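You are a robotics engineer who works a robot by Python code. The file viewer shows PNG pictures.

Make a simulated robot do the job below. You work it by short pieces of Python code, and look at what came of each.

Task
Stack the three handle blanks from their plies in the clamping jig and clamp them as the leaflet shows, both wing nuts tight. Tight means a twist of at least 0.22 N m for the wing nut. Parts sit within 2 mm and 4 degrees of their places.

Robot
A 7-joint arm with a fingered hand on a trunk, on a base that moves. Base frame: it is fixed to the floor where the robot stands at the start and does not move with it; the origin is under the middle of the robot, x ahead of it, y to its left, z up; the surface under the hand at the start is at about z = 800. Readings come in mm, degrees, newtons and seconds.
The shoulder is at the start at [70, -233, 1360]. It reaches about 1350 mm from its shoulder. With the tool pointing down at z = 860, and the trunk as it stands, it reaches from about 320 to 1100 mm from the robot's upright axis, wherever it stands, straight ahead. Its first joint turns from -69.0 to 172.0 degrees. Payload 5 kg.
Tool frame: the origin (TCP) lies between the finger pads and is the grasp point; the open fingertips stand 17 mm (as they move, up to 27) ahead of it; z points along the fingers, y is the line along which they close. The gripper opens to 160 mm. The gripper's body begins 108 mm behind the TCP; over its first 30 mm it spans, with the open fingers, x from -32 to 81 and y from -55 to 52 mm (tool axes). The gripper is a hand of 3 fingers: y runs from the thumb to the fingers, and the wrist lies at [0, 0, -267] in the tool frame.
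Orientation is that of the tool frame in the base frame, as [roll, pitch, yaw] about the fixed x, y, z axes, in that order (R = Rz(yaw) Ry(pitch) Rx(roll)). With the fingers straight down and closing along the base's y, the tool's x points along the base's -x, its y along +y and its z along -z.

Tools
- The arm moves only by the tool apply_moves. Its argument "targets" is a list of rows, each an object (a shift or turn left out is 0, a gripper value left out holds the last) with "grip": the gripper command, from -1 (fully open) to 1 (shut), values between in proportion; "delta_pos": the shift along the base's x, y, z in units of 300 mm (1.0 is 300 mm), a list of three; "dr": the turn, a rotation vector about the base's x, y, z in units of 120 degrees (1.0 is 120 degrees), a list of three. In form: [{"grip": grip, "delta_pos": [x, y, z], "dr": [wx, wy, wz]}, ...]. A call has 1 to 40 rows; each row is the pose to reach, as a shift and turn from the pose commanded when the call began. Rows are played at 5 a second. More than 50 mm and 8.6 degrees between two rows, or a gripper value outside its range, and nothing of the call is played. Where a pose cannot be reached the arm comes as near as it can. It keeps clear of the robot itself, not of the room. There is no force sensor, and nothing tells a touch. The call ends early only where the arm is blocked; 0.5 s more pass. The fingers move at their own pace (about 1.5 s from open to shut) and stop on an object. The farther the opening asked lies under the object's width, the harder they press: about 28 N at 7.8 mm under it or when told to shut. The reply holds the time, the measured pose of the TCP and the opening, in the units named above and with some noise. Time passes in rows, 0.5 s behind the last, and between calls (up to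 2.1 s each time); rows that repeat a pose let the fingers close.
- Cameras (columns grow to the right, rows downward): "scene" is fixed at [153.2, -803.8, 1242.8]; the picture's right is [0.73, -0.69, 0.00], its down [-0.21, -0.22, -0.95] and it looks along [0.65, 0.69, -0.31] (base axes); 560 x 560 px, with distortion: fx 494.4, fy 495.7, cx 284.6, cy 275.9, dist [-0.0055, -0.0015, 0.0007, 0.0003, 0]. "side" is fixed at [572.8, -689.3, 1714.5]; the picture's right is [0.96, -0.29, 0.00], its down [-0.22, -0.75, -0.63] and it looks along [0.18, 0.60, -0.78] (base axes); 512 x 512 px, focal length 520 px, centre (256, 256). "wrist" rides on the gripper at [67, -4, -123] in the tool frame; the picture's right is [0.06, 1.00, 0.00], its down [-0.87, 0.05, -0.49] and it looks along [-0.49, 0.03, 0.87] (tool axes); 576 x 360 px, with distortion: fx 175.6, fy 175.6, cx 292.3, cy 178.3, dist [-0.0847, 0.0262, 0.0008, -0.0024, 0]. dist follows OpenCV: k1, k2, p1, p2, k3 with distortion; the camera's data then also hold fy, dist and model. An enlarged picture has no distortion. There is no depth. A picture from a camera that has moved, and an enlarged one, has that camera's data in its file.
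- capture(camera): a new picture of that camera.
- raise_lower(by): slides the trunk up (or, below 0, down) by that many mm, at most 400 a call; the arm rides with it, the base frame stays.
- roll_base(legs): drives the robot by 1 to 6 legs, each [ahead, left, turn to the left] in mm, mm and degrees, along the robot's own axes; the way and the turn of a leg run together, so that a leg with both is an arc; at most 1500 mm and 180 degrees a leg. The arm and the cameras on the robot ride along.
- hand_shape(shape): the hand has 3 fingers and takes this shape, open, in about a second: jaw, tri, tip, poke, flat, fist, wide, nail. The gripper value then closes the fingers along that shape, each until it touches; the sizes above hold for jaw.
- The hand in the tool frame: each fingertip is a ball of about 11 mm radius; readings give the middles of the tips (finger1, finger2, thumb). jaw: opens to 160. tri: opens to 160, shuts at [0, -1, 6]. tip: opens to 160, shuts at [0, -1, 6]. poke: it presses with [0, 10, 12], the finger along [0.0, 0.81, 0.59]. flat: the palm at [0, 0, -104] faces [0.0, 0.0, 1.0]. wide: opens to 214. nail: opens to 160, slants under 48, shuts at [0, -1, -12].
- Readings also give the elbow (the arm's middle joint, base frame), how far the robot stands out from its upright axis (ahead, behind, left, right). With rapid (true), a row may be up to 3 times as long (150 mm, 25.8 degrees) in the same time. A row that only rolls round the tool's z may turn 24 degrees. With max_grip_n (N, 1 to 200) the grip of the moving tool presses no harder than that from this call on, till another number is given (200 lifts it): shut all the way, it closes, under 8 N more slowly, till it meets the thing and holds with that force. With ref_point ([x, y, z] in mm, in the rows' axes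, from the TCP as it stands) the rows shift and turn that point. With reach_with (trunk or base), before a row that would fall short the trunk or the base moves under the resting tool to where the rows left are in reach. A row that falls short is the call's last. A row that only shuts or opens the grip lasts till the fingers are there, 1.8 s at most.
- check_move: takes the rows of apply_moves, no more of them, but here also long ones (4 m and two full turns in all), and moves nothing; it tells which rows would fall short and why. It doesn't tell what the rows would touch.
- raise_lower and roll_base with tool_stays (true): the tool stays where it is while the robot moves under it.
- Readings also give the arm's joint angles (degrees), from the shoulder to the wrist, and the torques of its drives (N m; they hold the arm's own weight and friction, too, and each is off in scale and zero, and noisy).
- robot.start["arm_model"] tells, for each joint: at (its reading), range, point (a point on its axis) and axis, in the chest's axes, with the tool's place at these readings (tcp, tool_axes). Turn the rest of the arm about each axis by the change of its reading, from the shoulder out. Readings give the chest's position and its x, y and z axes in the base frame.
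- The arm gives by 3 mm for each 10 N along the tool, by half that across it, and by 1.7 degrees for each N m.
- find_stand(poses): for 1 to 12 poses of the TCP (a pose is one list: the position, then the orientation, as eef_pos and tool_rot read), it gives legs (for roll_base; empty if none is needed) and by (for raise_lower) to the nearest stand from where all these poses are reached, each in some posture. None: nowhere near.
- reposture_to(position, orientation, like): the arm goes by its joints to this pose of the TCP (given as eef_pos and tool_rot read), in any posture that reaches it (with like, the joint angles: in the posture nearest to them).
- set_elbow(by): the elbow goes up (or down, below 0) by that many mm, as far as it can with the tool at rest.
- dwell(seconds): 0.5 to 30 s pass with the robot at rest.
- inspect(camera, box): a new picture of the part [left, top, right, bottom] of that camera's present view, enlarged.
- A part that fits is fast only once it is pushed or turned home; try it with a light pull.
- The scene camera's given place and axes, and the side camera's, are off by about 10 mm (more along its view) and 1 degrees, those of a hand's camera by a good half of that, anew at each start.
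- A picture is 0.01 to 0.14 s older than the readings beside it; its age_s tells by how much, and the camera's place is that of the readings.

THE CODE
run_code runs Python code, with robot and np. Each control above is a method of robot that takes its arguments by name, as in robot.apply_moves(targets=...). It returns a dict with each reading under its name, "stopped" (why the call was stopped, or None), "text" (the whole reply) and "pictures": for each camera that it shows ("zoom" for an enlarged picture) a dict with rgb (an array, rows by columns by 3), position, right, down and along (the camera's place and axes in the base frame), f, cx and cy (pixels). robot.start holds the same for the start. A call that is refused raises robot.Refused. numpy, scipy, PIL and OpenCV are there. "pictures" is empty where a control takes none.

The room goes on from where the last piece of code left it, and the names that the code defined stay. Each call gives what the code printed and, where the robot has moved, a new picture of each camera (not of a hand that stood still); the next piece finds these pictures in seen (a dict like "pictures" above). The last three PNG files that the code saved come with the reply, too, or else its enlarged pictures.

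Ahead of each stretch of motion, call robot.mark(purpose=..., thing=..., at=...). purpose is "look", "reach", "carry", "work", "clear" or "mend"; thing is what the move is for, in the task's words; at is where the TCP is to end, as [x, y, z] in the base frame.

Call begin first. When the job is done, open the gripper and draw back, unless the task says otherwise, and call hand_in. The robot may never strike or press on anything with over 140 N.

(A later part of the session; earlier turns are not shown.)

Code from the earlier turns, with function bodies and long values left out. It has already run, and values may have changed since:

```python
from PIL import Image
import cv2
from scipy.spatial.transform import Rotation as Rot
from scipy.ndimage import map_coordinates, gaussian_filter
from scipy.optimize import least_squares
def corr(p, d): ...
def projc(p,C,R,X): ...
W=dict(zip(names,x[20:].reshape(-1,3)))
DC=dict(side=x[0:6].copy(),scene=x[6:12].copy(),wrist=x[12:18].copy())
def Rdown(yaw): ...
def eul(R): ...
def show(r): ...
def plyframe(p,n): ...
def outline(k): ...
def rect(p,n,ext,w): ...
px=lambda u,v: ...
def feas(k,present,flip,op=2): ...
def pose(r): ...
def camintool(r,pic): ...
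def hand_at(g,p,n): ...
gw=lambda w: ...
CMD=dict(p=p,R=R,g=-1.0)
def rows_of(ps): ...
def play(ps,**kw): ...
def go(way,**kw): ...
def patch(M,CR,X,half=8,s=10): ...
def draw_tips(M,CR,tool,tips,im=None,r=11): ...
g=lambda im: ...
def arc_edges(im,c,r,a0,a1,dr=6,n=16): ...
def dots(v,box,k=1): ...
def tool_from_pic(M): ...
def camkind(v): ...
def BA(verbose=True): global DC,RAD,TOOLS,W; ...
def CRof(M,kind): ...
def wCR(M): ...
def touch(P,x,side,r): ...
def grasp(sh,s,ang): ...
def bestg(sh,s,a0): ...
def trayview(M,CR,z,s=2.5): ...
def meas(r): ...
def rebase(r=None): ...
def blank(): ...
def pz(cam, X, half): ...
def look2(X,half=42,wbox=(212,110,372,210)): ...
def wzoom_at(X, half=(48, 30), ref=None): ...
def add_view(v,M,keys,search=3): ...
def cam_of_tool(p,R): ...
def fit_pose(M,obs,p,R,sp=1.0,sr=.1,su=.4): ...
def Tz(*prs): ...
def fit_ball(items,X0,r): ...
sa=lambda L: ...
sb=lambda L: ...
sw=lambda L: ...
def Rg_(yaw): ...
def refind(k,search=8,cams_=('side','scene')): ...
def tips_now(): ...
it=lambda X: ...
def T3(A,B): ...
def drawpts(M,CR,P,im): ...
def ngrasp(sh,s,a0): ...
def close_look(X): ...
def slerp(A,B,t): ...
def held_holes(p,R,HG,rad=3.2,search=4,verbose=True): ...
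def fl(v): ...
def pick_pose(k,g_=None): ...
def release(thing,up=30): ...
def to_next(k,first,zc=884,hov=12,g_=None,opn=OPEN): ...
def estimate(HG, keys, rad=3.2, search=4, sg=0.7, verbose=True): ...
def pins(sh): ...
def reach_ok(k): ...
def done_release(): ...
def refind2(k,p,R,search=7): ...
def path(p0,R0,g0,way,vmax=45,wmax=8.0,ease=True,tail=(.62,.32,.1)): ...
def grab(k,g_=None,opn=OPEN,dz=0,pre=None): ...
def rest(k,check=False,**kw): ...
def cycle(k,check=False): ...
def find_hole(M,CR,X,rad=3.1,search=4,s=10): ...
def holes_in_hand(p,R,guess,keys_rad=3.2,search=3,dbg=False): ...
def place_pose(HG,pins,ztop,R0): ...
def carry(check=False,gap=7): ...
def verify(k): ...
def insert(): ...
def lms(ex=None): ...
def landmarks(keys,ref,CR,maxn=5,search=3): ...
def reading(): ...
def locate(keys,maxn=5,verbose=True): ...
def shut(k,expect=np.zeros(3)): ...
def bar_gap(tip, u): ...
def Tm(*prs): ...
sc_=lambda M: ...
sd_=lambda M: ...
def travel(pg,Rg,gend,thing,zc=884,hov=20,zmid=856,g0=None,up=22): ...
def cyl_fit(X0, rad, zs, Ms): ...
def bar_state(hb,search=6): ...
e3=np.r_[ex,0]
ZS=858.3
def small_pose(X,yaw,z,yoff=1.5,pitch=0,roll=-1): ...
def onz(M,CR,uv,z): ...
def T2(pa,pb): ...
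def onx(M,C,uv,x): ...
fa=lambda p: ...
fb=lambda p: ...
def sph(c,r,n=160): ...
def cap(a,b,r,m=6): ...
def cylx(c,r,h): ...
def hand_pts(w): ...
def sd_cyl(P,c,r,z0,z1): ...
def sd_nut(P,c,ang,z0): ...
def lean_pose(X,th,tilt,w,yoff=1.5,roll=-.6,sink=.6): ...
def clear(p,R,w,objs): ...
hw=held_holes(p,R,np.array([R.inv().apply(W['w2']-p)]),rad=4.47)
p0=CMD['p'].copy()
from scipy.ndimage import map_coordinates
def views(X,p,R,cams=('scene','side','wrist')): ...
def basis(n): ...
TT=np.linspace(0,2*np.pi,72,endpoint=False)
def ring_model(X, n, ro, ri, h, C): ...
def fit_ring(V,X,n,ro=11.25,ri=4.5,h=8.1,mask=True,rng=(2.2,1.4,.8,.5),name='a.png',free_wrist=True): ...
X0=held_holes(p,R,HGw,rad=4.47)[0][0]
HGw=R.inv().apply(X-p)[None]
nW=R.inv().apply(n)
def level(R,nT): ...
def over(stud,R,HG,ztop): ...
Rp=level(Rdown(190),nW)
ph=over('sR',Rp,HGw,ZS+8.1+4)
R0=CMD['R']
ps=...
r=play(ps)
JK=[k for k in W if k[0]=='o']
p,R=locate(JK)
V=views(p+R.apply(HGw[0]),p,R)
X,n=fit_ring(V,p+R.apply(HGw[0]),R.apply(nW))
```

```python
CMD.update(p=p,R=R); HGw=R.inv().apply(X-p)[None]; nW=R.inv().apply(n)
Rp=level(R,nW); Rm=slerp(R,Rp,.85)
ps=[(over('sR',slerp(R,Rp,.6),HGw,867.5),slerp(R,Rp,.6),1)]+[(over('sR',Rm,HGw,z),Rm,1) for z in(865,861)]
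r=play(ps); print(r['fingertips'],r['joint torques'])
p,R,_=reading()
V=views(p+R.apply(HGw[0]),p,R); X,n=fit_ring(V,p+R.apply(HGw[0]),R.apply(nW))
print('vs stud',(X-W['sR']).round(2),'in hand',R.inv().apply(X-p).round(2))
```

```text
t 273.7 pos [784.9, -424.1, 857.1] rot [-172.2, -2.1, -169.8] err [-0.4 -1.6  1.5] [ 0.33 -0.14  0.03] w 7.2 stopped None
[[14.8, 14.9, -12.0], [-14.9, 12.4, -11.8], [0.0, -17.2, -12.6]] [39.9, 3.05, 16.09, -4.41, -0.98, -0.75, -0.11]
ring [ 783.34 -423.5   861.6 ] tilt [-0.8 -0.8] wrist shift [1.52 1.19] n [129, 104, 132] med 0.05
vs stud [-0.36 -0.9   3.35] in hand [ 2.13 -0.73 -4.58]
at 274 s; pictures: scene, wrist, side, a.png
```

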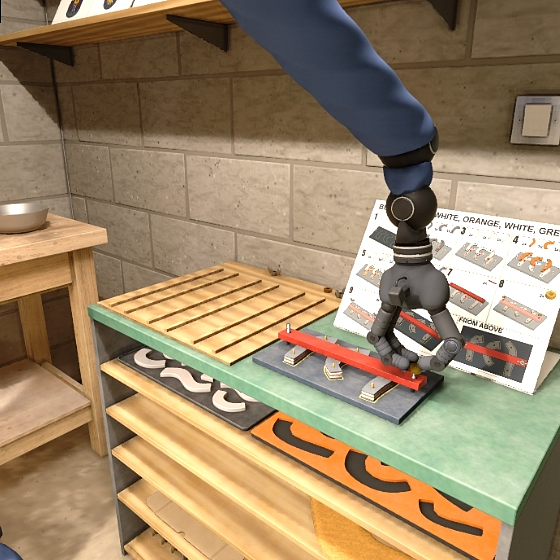

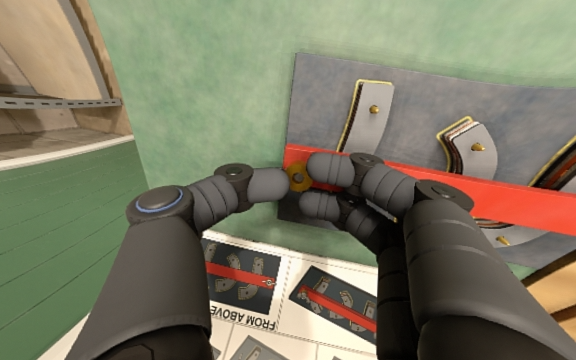

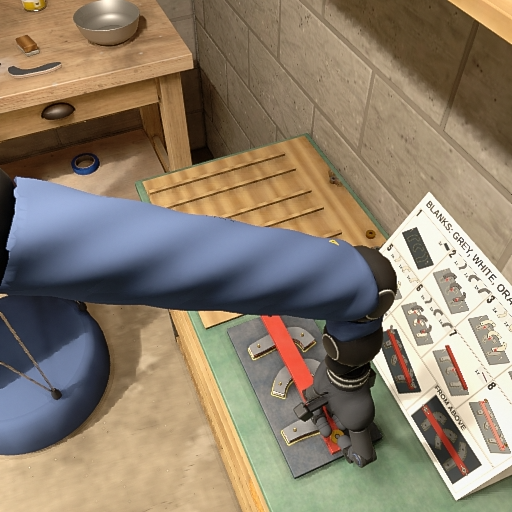

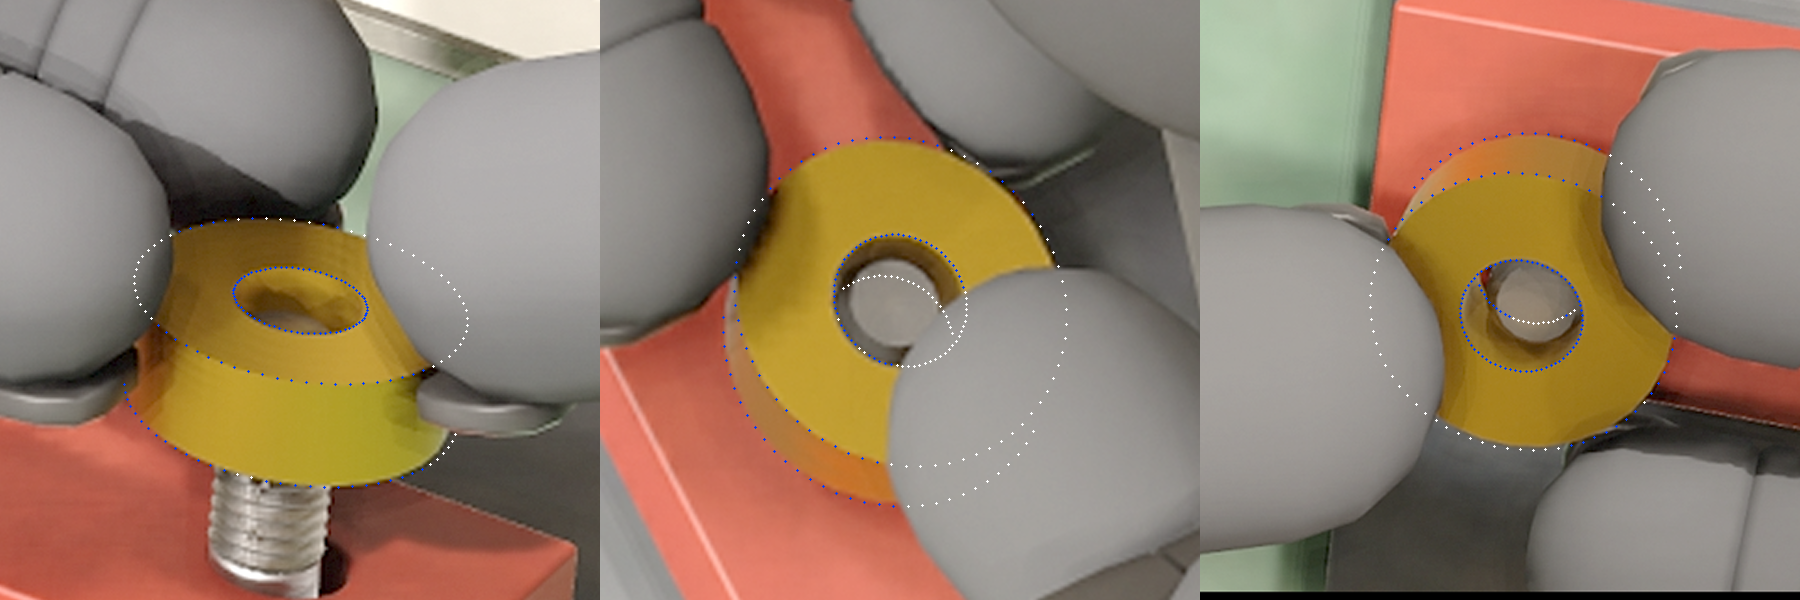

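```python
p0=CMD['p'].copy(); R0=CMD['R']
dz=849.0-X[2]
ps=[(p0+[.3,.7,dz*t],R0,1) for t in(.4,.8,1.0)]
r=play(ps)
p,R,_=reading()
Xg=np.r_[W['sR'][:2],849.]; V=views(Xg,p,R); X,n=fit_ring(V,Xg,np.array([0,0,1.]))
print('vs stud',(X-W['sR']).round(2))
if X[2]<850.6:
    robot.mark(purpose='clear',thing='washer',at=fl(CMD['p']))
    r=play([(CMD['p'],R0,gw(24))])
    p,R,_=reading(); V=views(Xg,p,R); X,n=fit_ring(V,Xg,np.array([0,0,1.])); W['wR']=X
```

```text
t 274.8 pos [784.7, -422.9, 845.4] rot [-172.2, -2.0, -169.8] err [-0.9 -1.1  2.4] [ 0.35 -0.23  0.03] w 7.2 stopped None
ring [ 783.18 -423.09  849.6 ] tilt [-0.4 -0.3] wrist shift [1.36 1.37] n [87, 71, 92] med 0.05
vs stud [-0.52 -0.49 -8.66]
t 276.0 pos [784.3, -422.8, 845.3] rot [-172.3, -2.1, -169.9] err [-1.3 -1.   2.3] [ 0.43 -0.12 -0.07] w 22.5 stopped None
ring [ 783.34 -423.03  848.07] tilt [0.6 1.1] wrist shift [1.35 1.38] n [113, 113, 136] med 0.05
at 276 s; pictures: scene, wrist, side, a.png
```

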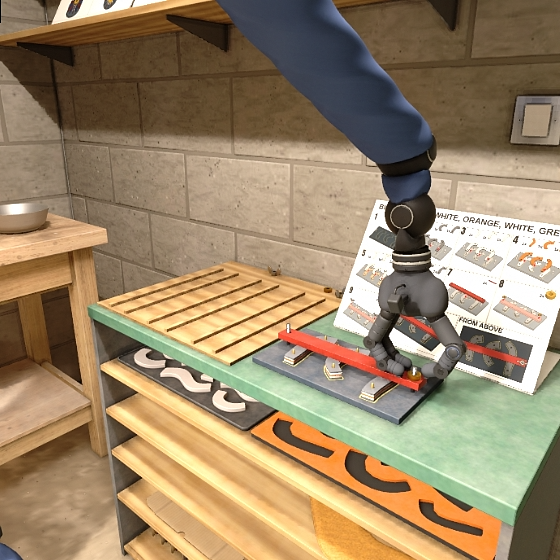

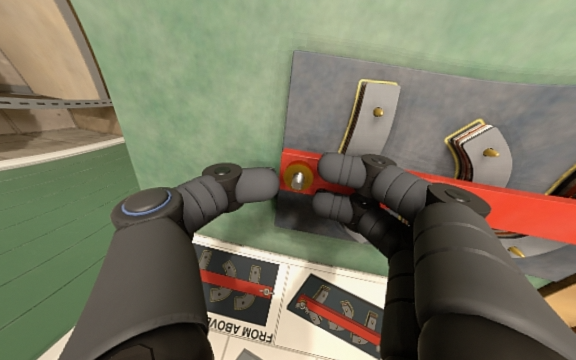

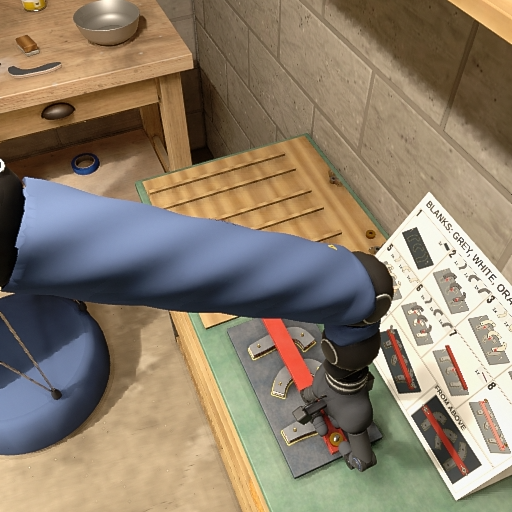

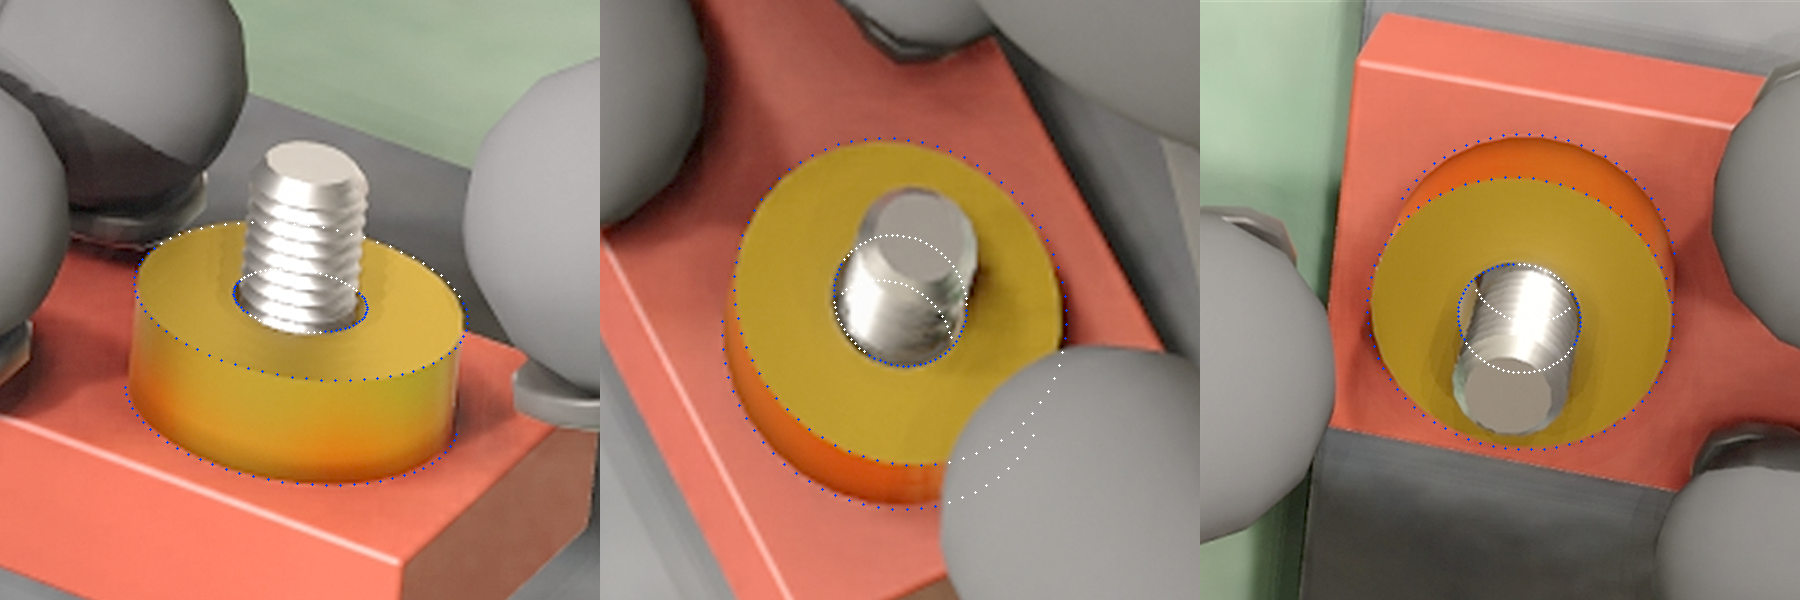

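```python
V=views(W['w1'],p,R,cams=('scene','side')); X,n=fit_ring(V,W['w1'],np.array([0,0,1.]),name=None); print(X-W['w1'])
ims=[]; NV={}
for k in('n1','n2'):
    a=pz('scene',W[k]+[0,0,2],14); b=pz('side',W[k]+[0,0,2],14); NV[k]=(a,b)
    ims.append(np.hstack([a['rgb'][24:536],b['rgb']]))
Image.fromarray(g(np.vstack(ims))).save('a.png')
```

```text
ring [1045.64    6.09  815.76] tilt [0.7 1. ] wrist shift [-0.  0.] n [179, 188] med 0.04
[ 0.04321035 -0.01314319  0.06275868]
at 276 s; pictures: a.png
```

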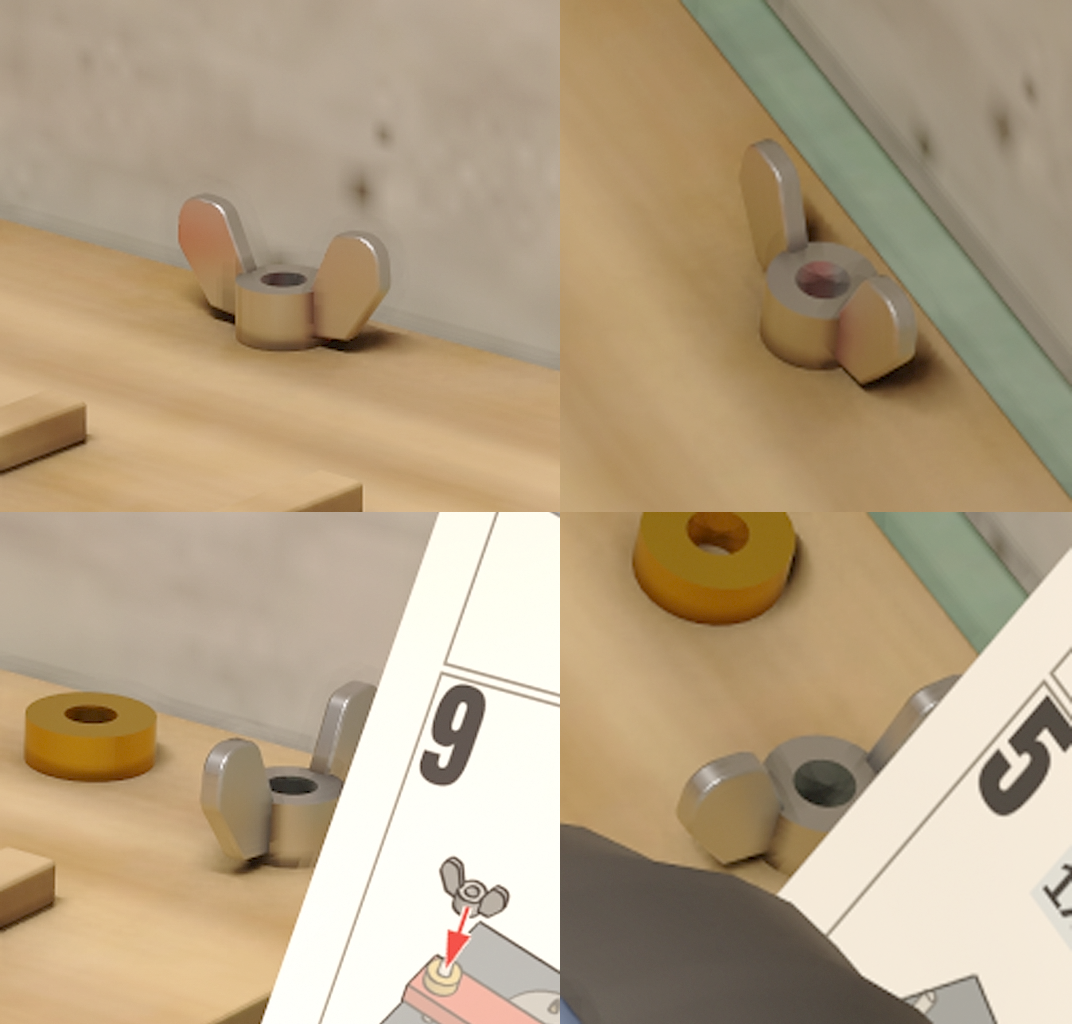

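```python
for th in(29,30,31):
    pg,Rg,dz=lean_pose(W['w1'],th,6,24,yoff=0); print(th,clear(pg,Rg,24,['w1','n2']),dz)
pg,Rg,dz=lean_pose(W['w1'],30,6,24,yoff=0)
p0,R0=CMD['p'].copy(),CMD['R']; g0=gw(24)
ps=go([(p0+[0,0,22],R0,g0),(p0+[2,25,42],slerp(R0,Rg,.05),g0),(np.array([803,-230,898.]),slerp(R0,Rg,.3),g0),(np.array([890,-55,890.]),slerp(R0,Rg,.65),g0),(pg-e3*28+[0,0,44],Rg,g0),(pg-e3*5+[0,0,27],Rg,g0),(pg-e3*1.5+[0,0,12.5],Rg,g0)],vmax=42)
print(len(ps),[min(clear(p_,R_,24,['w1','n2']).values()) for p_,R_,_ in ps[-7:]],robot.check_move(targets=rows_of(ps))['text'])
robot.mark(purpose='reach',thing='washer',at=fl(pg))
r=play(ps); print(r['joint torques'])
p,R=locate(['w1','n2'])
print('off',(p-pg).round(1),np.degrees((R*Rg.inv()).as_rotvec()).round(2),clear(np.r_[p[:2],pg[2]],R,24,['w1','n2']))
close_look(np.array([1050,-12,820]))
```

```text
29 {'wall': 3.5, 'w1': 2.4, 'n2': 0.8} [0.  2.7 3.1]
30 {'wall': 2.4, 'w1': 2.5, 'n2': 1.3} [0.  2.7 3.1]
31 {'wall': 1.4, 'w1': 2.5, 'n2': 2.0} [0.  2.7 3.2]
18 [96.8, 65.1, 42.7, 27.8, 8.2, 2.6, 0.7] every row is in reach
fingertips at the last pose, as now bent (base frame): [[1018.0, 13.0, 831.0], [1042.0, 31.0, 833.0], [1057.0, -15.0, 835.0]]
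t 280.0 pos [1046.4, 6.8, 822.0] rot [-177.9, 5.6, -143.5] err [1.6 0.7 1.7] [ 0.49 -0.14 -0.41] w 22.6 stopped None
[58.38, 2.01, 14.02, -6.25, 0.27, -0.41, 0.0]
seen ['n2', 'w1'] pose [1046.7     5.82  821.24] [-177.9, 5.6, -143.5] vs reading [ 0.3 -1.1 -0.2] res 0.12
off [ 0.4 -0.4 13.5] [ 0.46 -0.11 -0.37] {'wall': 2.6, 'w1': 3.0, 'n2': 0.8}
at 280 s; pictures: scene, wrist, side, a.png
```

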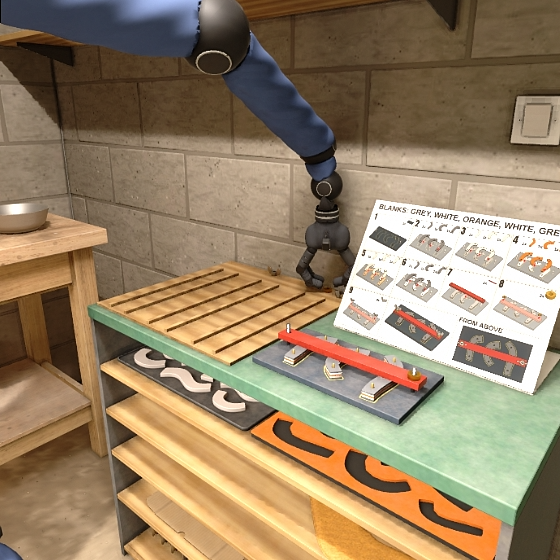

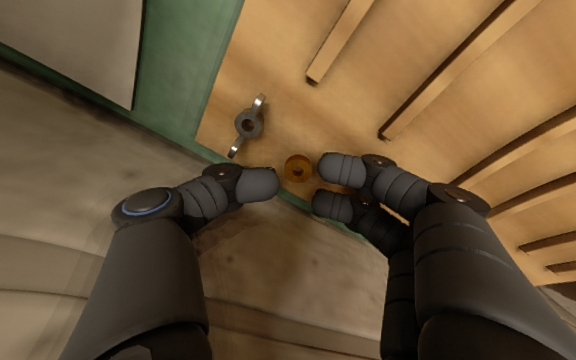

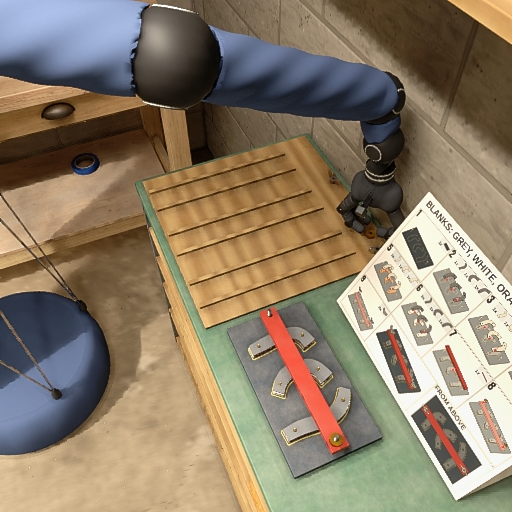

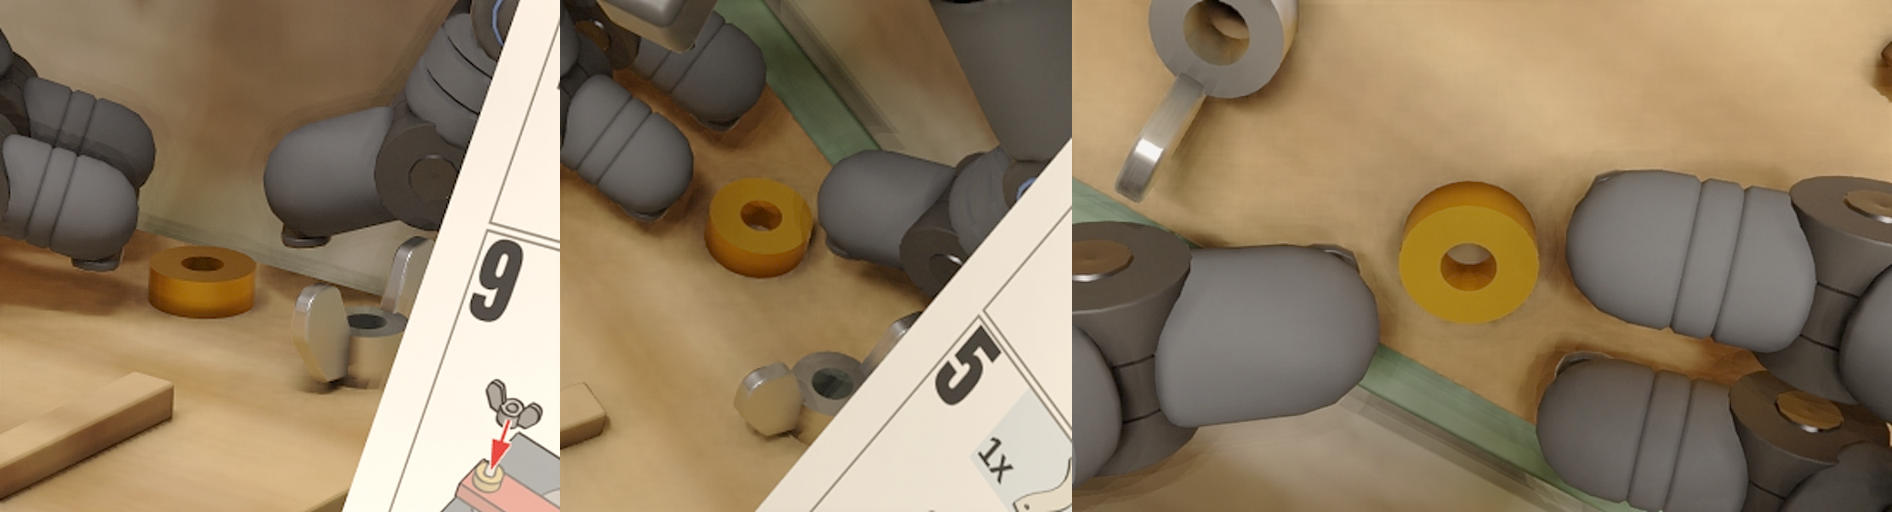

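```python
Mn2=wzoom_at(W['n2']+[0,0,3]); CRn2=cam_of_tool(p,R); Mfull=robot.capture(camera='wrist')['pictures']['wrist']
Image.fromarray(g(cv2.resize(Mn2['rgb'],None,fx=2,fy=2,interpolation=cv2.INTER_CUBIC))).save('b.png')
CMD.update(p=p,R=R)
tgt=pg+[0.6,-0.4,-1.2]
ps=[(p*.35+tgt*.65+[0,0,1],Rg,gw(24)),(tgt,Rg,gw(24)),(tgt,Rg,gw(24)),(tgt,Rg,1.0)]
r=play(ps,max_grip_n=5)
print(r['fingertips'],r['joint torques'])
p,R=locate(['n2'])
V=views(W['w1'],p,R); X,n=fit_ring(V,W['w1'],np.array([0,0,1.])); print(R.inv().apply(X-p))
```

```text
t 281.8 pos [1046.3, 6.0, 807.7] rot [-177.4, 4.9, -143.1] err [-0.6  0.2  1.1] [-0.33  0.12 -0.05] w 11.2 stopped None
[[13.8, 17.2, -11.6], [-14.4, 13.2, -12.1], [0.3, -18.3, -13.4]] [57.09, 3.52, 10.65, -6.22, 0.0, -0.78, 0.21]
seen ['n2'] pose [1048.52    4.81  807.55] [-177.4, 5.0, -143.1] vs reading [ 1.8 -0.7  0.5] res 0.02
ring [1044.66    6.19  815.68] tilt [0.9 0.9] wrist shift [-0.56  0.51] n [137, 155, 164] med 0.05
[ 1.53584494  3.04618847 -8.44001573]
at 282 s; pictures: scene, wrist, side, b.png, a.png
```

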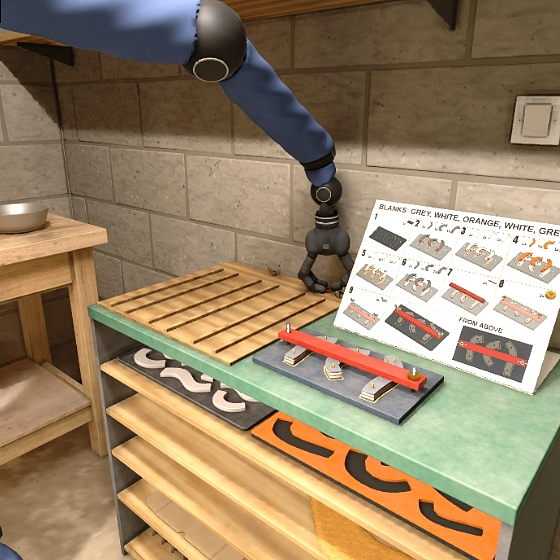

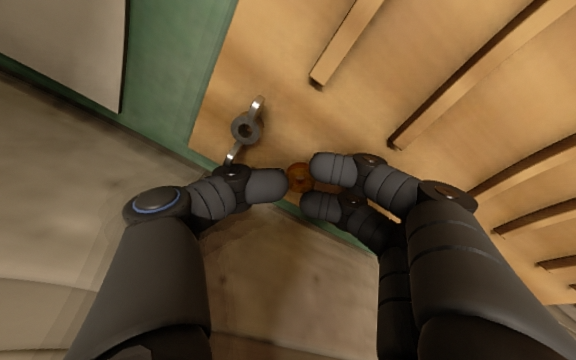

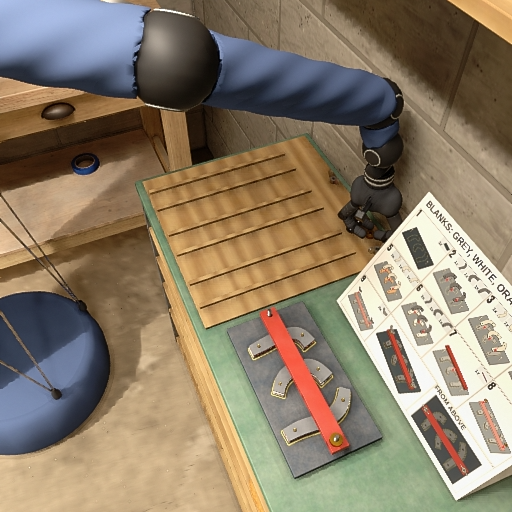

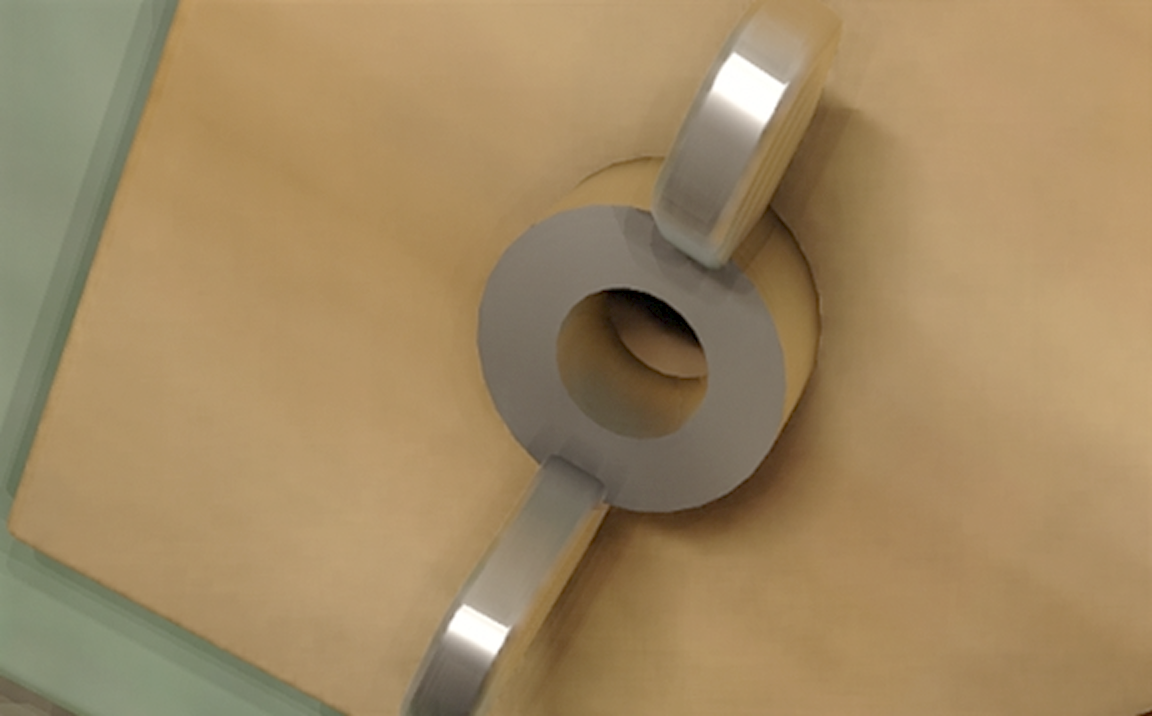

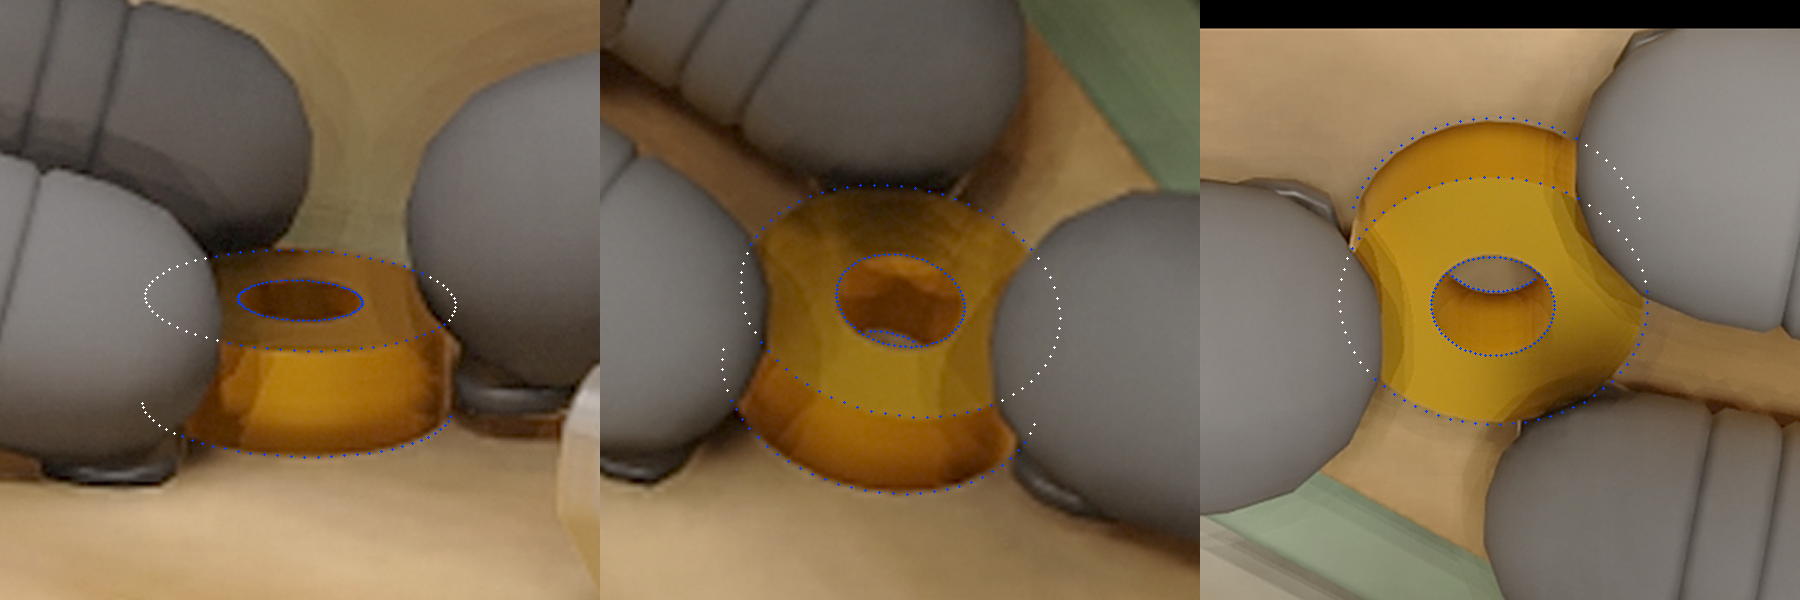

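```python
robot.mark(purpose='carry',thing='washer',at=[751,-154,843])
p0=CMD['p'].copy()
r=play([(p0+[0,0,z]-e3*u,CMD['R'],1.0) for z,u in((5,0),(13,0),(21,0.5),(29,3))])
print(r['fingertips'])
p,R=locate(['n2'])
X0=p+R.apply([1.2,.8,-5.4]); V=views(X0,p,R); X,n=fit_ring(V,X0,R.apply([0,-.06,-1.]),rng=(3,2.2,1.4,.8,.5))
HGw=R.inv().apply(X-p)[None]; nW=R.inv().apply(n); print(HGw,nW)
```

```text
t 283.0 pos [1042.2, 5.6, 836.5] rot [-177.3, 5.1, -143.0] err [-1.7  0.1  0.9] [-0.29 -0.1   0.04] w 9.6 stopped None
[[14.5, 16.4, -11.8], [-15.2, 11.4, -12.1], [-0.1, -17.7, -14.0]]
seen ['n2'] pose [1043.62    4.99  836.35] [-177.3, 5.2, -142.9] vs reading [ 1.5 -1.1  0.4] res 0.03
ring [1040.31    5.72  841.9 ] tilt [-0.1 -1.7] wrist shift [-0.13  0.99] n [139, 155, 161] med 0.04
[[ 1.69418032  2.30313901 -5.85010527]] [-0.07066689 -0.07095143 -0.99497341]
at 283 s; pictures: scene, wrist, side, a.png
```

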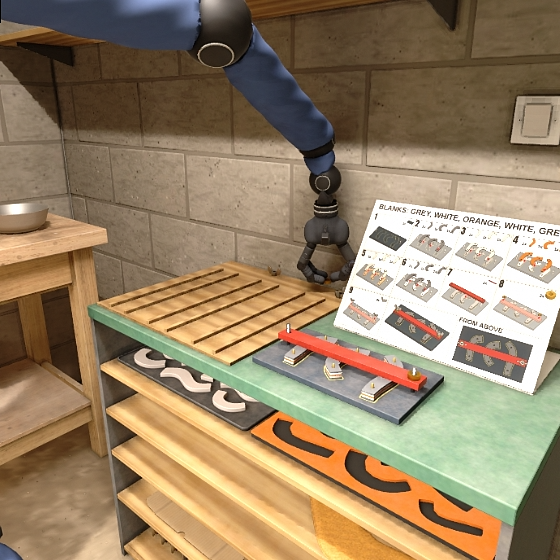

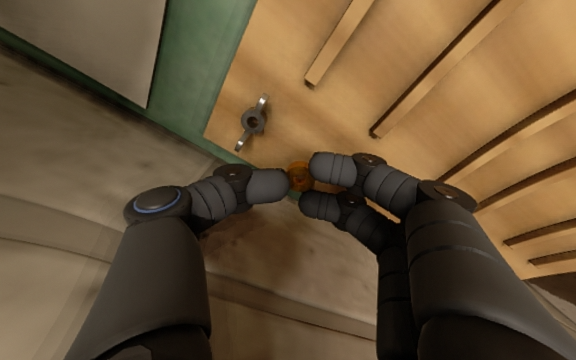

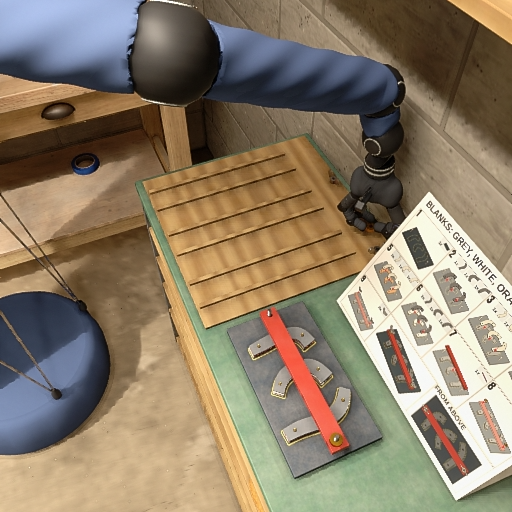

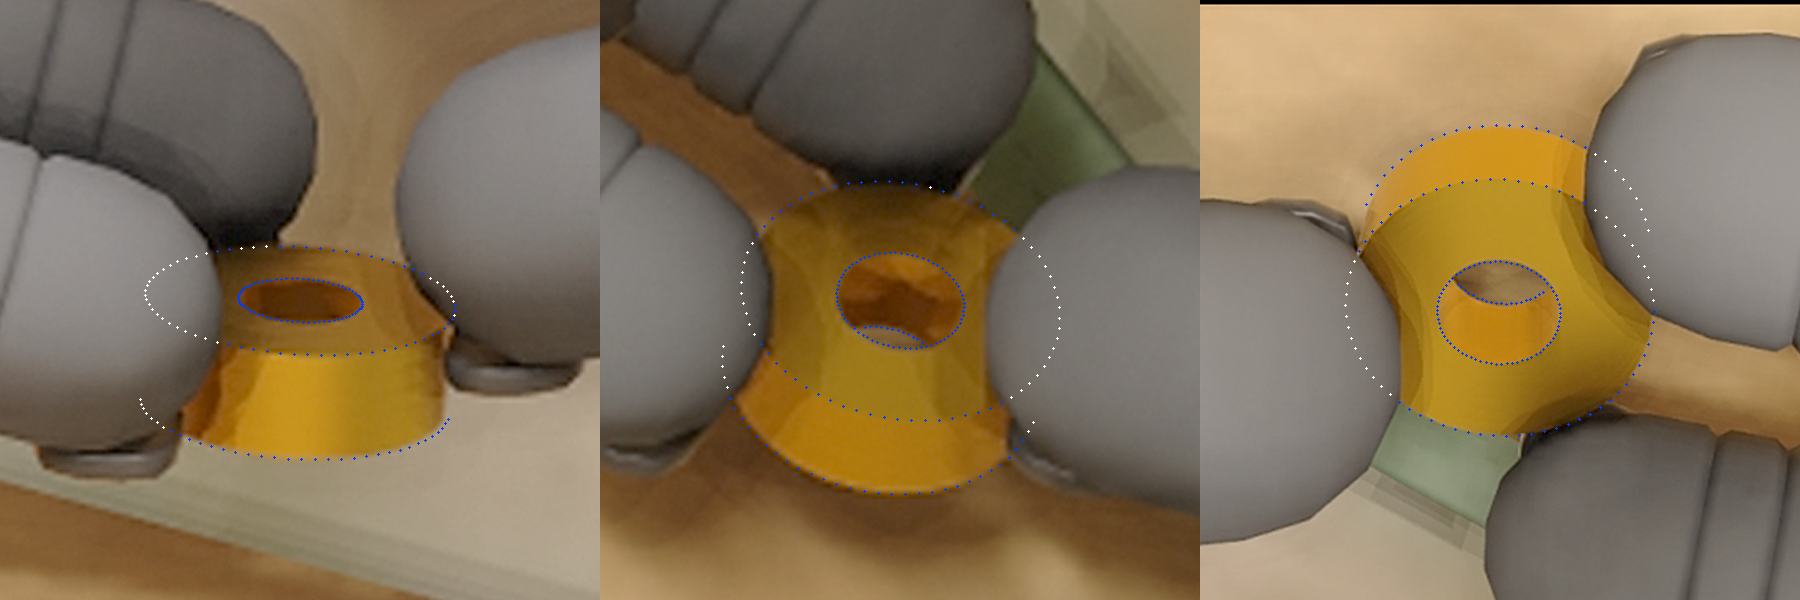

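```python
CMD.update(p=p,R=R)
Rp=level(Rdown(195),nW); ph=over('sL',Rp,HGw,ZS+8.1+4.5); print(ph,eul(Rp))
R0=CMD['R']
ps=go([(np.array([1015,0,860.]),slerp(R0,Rp,.1),1),(np.array([890,-60,890.]),slerp(R0,Rp,.55),1),(ph+[20,14,17],Rp,1),(ph,Rp,1)],vmax=36)
print(len(ps),robot.check_move(targets=rows_of(ps))['text'])
r=play(ps); print(r['fingertips'],r['joint angles'])
p,R,_=reading()
V=views(p+R.apply(HGw[0]),p,R); X,n=fit_ring(V,p+R.apply(HGw[0]),R.apply(nW),rng=(3,2.2,1.4,.8,.5))
print('vs stud',(X-W['sL']).round(2),'in hand',R.inv().apply(X-p).round(2))
```

```text
[ 753.67700605 -155.67297653  865.36243427] [-175.92114956    4.05229193 -164.85563889]
13 every row is in reach
fingertips at the last pose, as now bent (base frame): [[732.0, -144.0, 875.0], [762.0, -140.0, 877.0], [755.0, -172.0, 880.0]]
t 286.1 pos [751.4, -156.3, 864.5] rot [-176.2, 4.1, -165.1] err [-2.3 -0.6 -0.9] [ 0.28  0.03 -0.22] w 7.8 stopped None
[[14.5, 16.4, -11.8], [-15.9, 10.5, -11.5], [-0.5, -16.7, -13.3]] [87.5, 60.2, -117.5, 98.2, -58.4, -10.8, 22.4]
ring [ 748.68 -155.14  870.69] tilt [-3.6 -3.2] wrist shift [ 1.03 -0.13] n [126, 88, 141] med 0.05
vs stud [-2.27 -1.54 12.43] in hand [ 1.48  1.12 -6.26]
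at 286 s; pictures: scene, wrist, side, a.png
```

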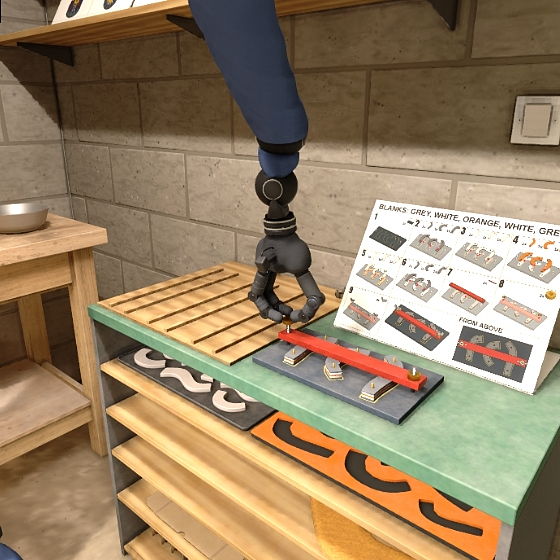

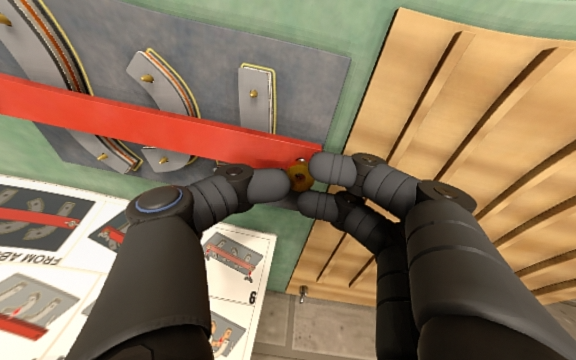

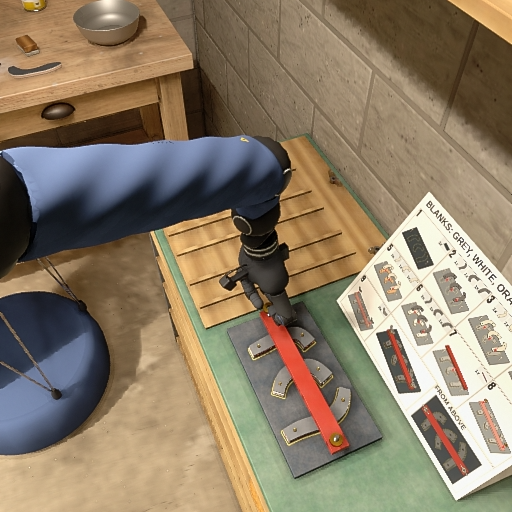

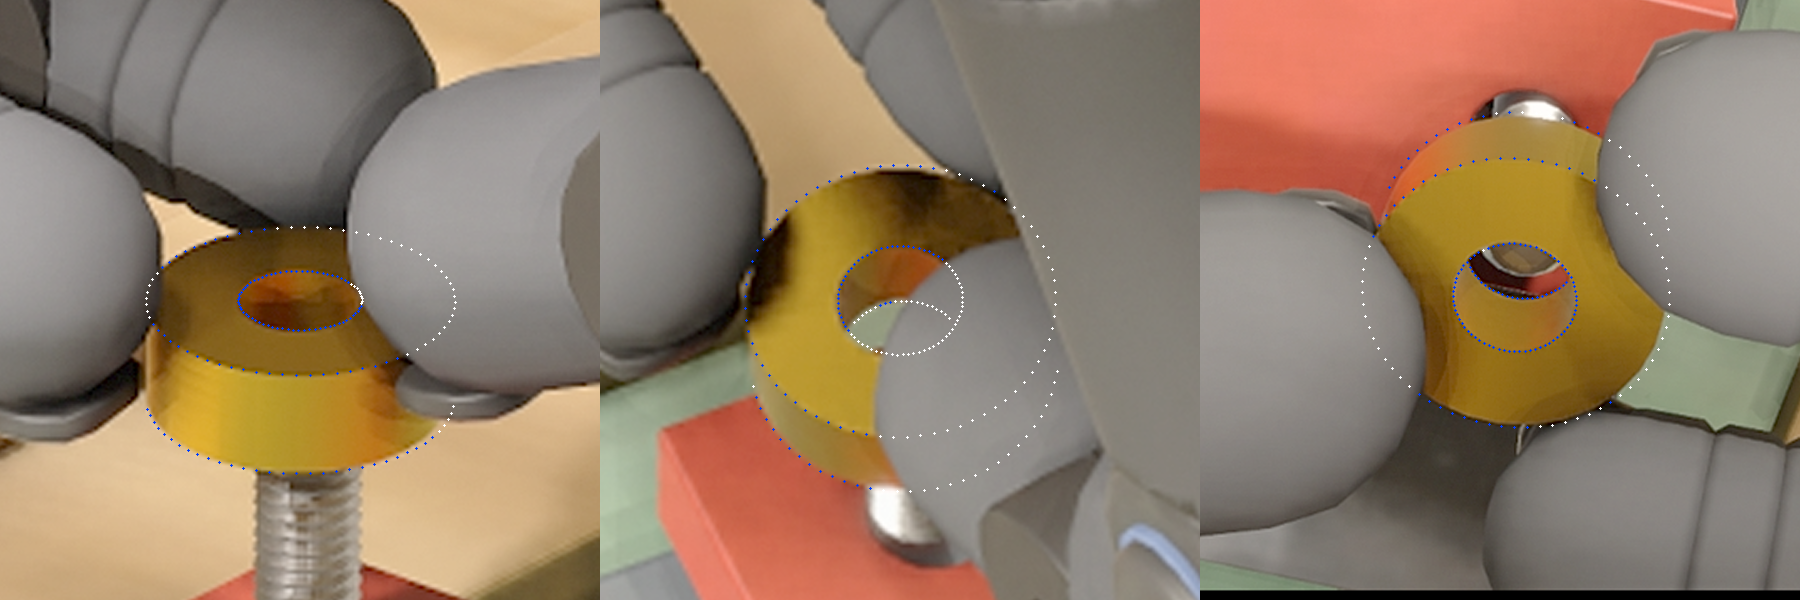

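```python
def hold_step(stud,zs,frac=.85,ro=11.25,h=8.1):
    global HGw,nW,p,R,X,n
    CMD.update(p=p,R=R); HGw=R.inv().apply(X-p)[None]; nW=R.inv().apply(n)
    Rm=slerp(R,level(R,nW),frac)
    r=play([(over(stud,Rm,HGw,z),Rm,1) for z in zs]); print(r['fingertips'],r['joint torques'])
    p,R,_=reading()
    V=views(p+R.apply(HGw[0]),p,R); X,n=fit_ring(V,p+R.apply(HGw[0]),R.apply(nW),rng=(3,2.2,1.4,.8,.5))
    print('vs stud',(X-W[stud]).round(2),'in hand',R.inv().apply(X-p).round(2))
hold_step('sL',(868.5,866.6))
```

```text
t 287.0 pos [753.0, -155.4, 860.7] rot [-174.1, 0.2, -164.9] err [ 0.1 -0.5  0.2] [-0.27  0.23  0.06] w 7.5 stopped None
[[14.5, 16.4, -11.8], [-15.9, 10.5, -11.5], [-0.5, -16.7, -13.3]] [38.21, 2.75, 18.71, 1.39, -0.56, -0.43, 0.13]
ring [ 751.03 -154.22  865.59] tilt [0.9 0.5] wrist shift [1.34 1.06] n [132, 99, 144] med 0.05
vs stud [ 0.08 -0.62  7.32] in hand [ 1.89  0.8  -4.82]
at 287 s; pictures: scene, wrist, side, a.png
```

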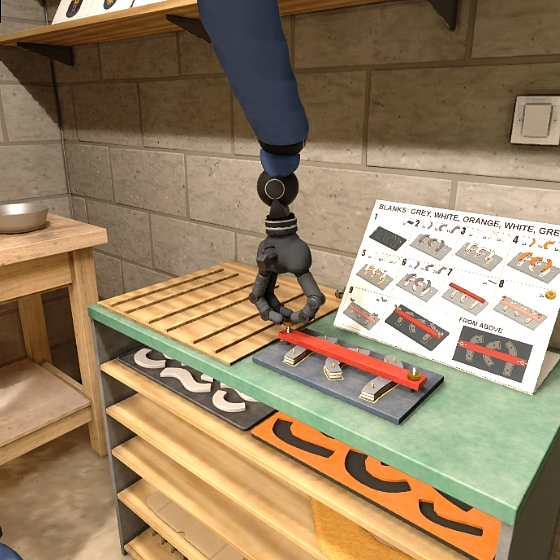

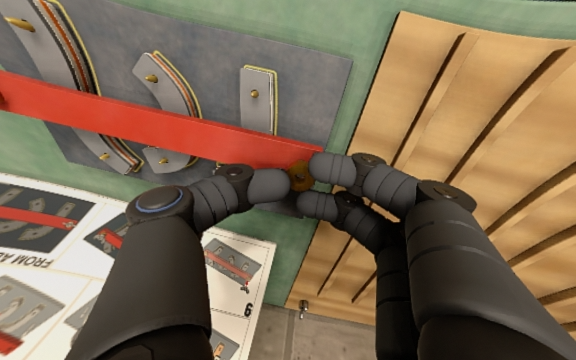

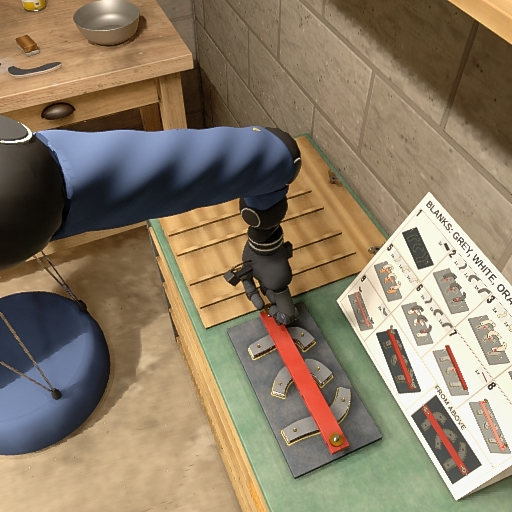

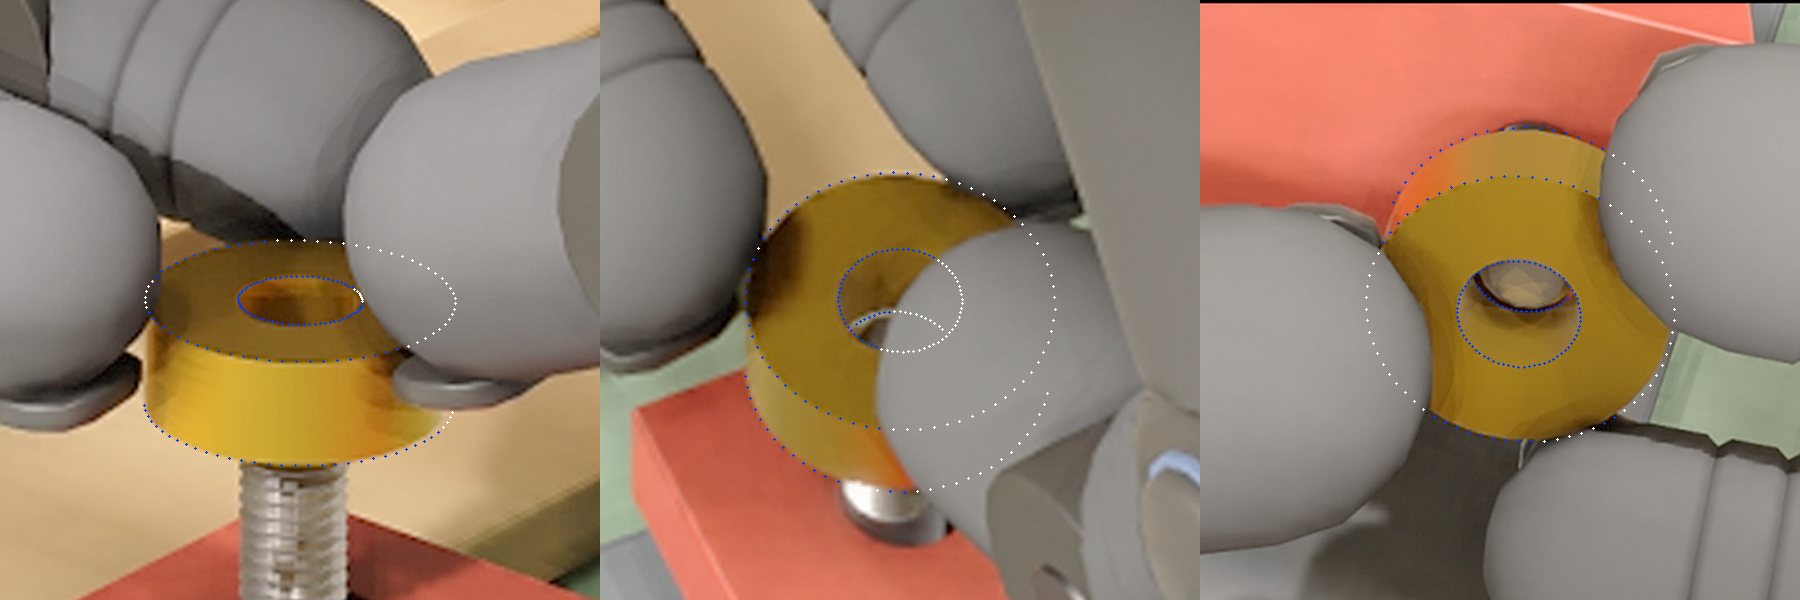

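```python
p0=CMD['p'].copy(); R0=CMD['R']
dz=848.2-X[2]
r=play([(p0+[0,.5,dz*t],R0,1) for t in(.2,.5,.8,1.0)])
p,R,_=reading()
Xg=np.r_[W['sL'][:2],849.]; V=views(Xg,p,R); X,n=fit_ring(V,Xg,np.array([0,0,1.]))
print('vs stud',(X-W['sL']).round(2))
if X[2]<850.6:
    robot.mark(purpose='clear',thing='washer',at=fl(CMD['p']))
    r=play([(CMD['p'],R0,gw(26))])
    p,R,_=reading(); V=views(Xg,p,R); X,n=fit_ring(V,Xg,np.array([0,0,1.])); W['wL']=X
```

```text
t 288.2 pos [753.5, -154.9, 843.6] rot [-174.1, 0.2, -164.9] err [ 0.6 -0.5  0.5] [-0.27  0.23  0.06] w 7.5 stopped None
ring [ 751.7  -153.1   848.48] tilt [0.8 1.2] wrist shift [0.4  0.75] n [92, 42, 85] med 0.05
vs stud [ 0.75  0.5  -9.78]
t 289.5 pos [753.4, -155.0, 843.1] rot [-174.1, 0.1, -164.9] err [ 0.5 -0.6 -0. ] [-0.29  0.33  0.06] w 24.8 stopped None
ring [ 751.4  -153.06  848.26] tilt [0.8 0.6] wrist shift [0.23 0.9 ] n [126, 80, 127] med 0.05
at 289 s; pictures: scene, wrist, side, a.png
```

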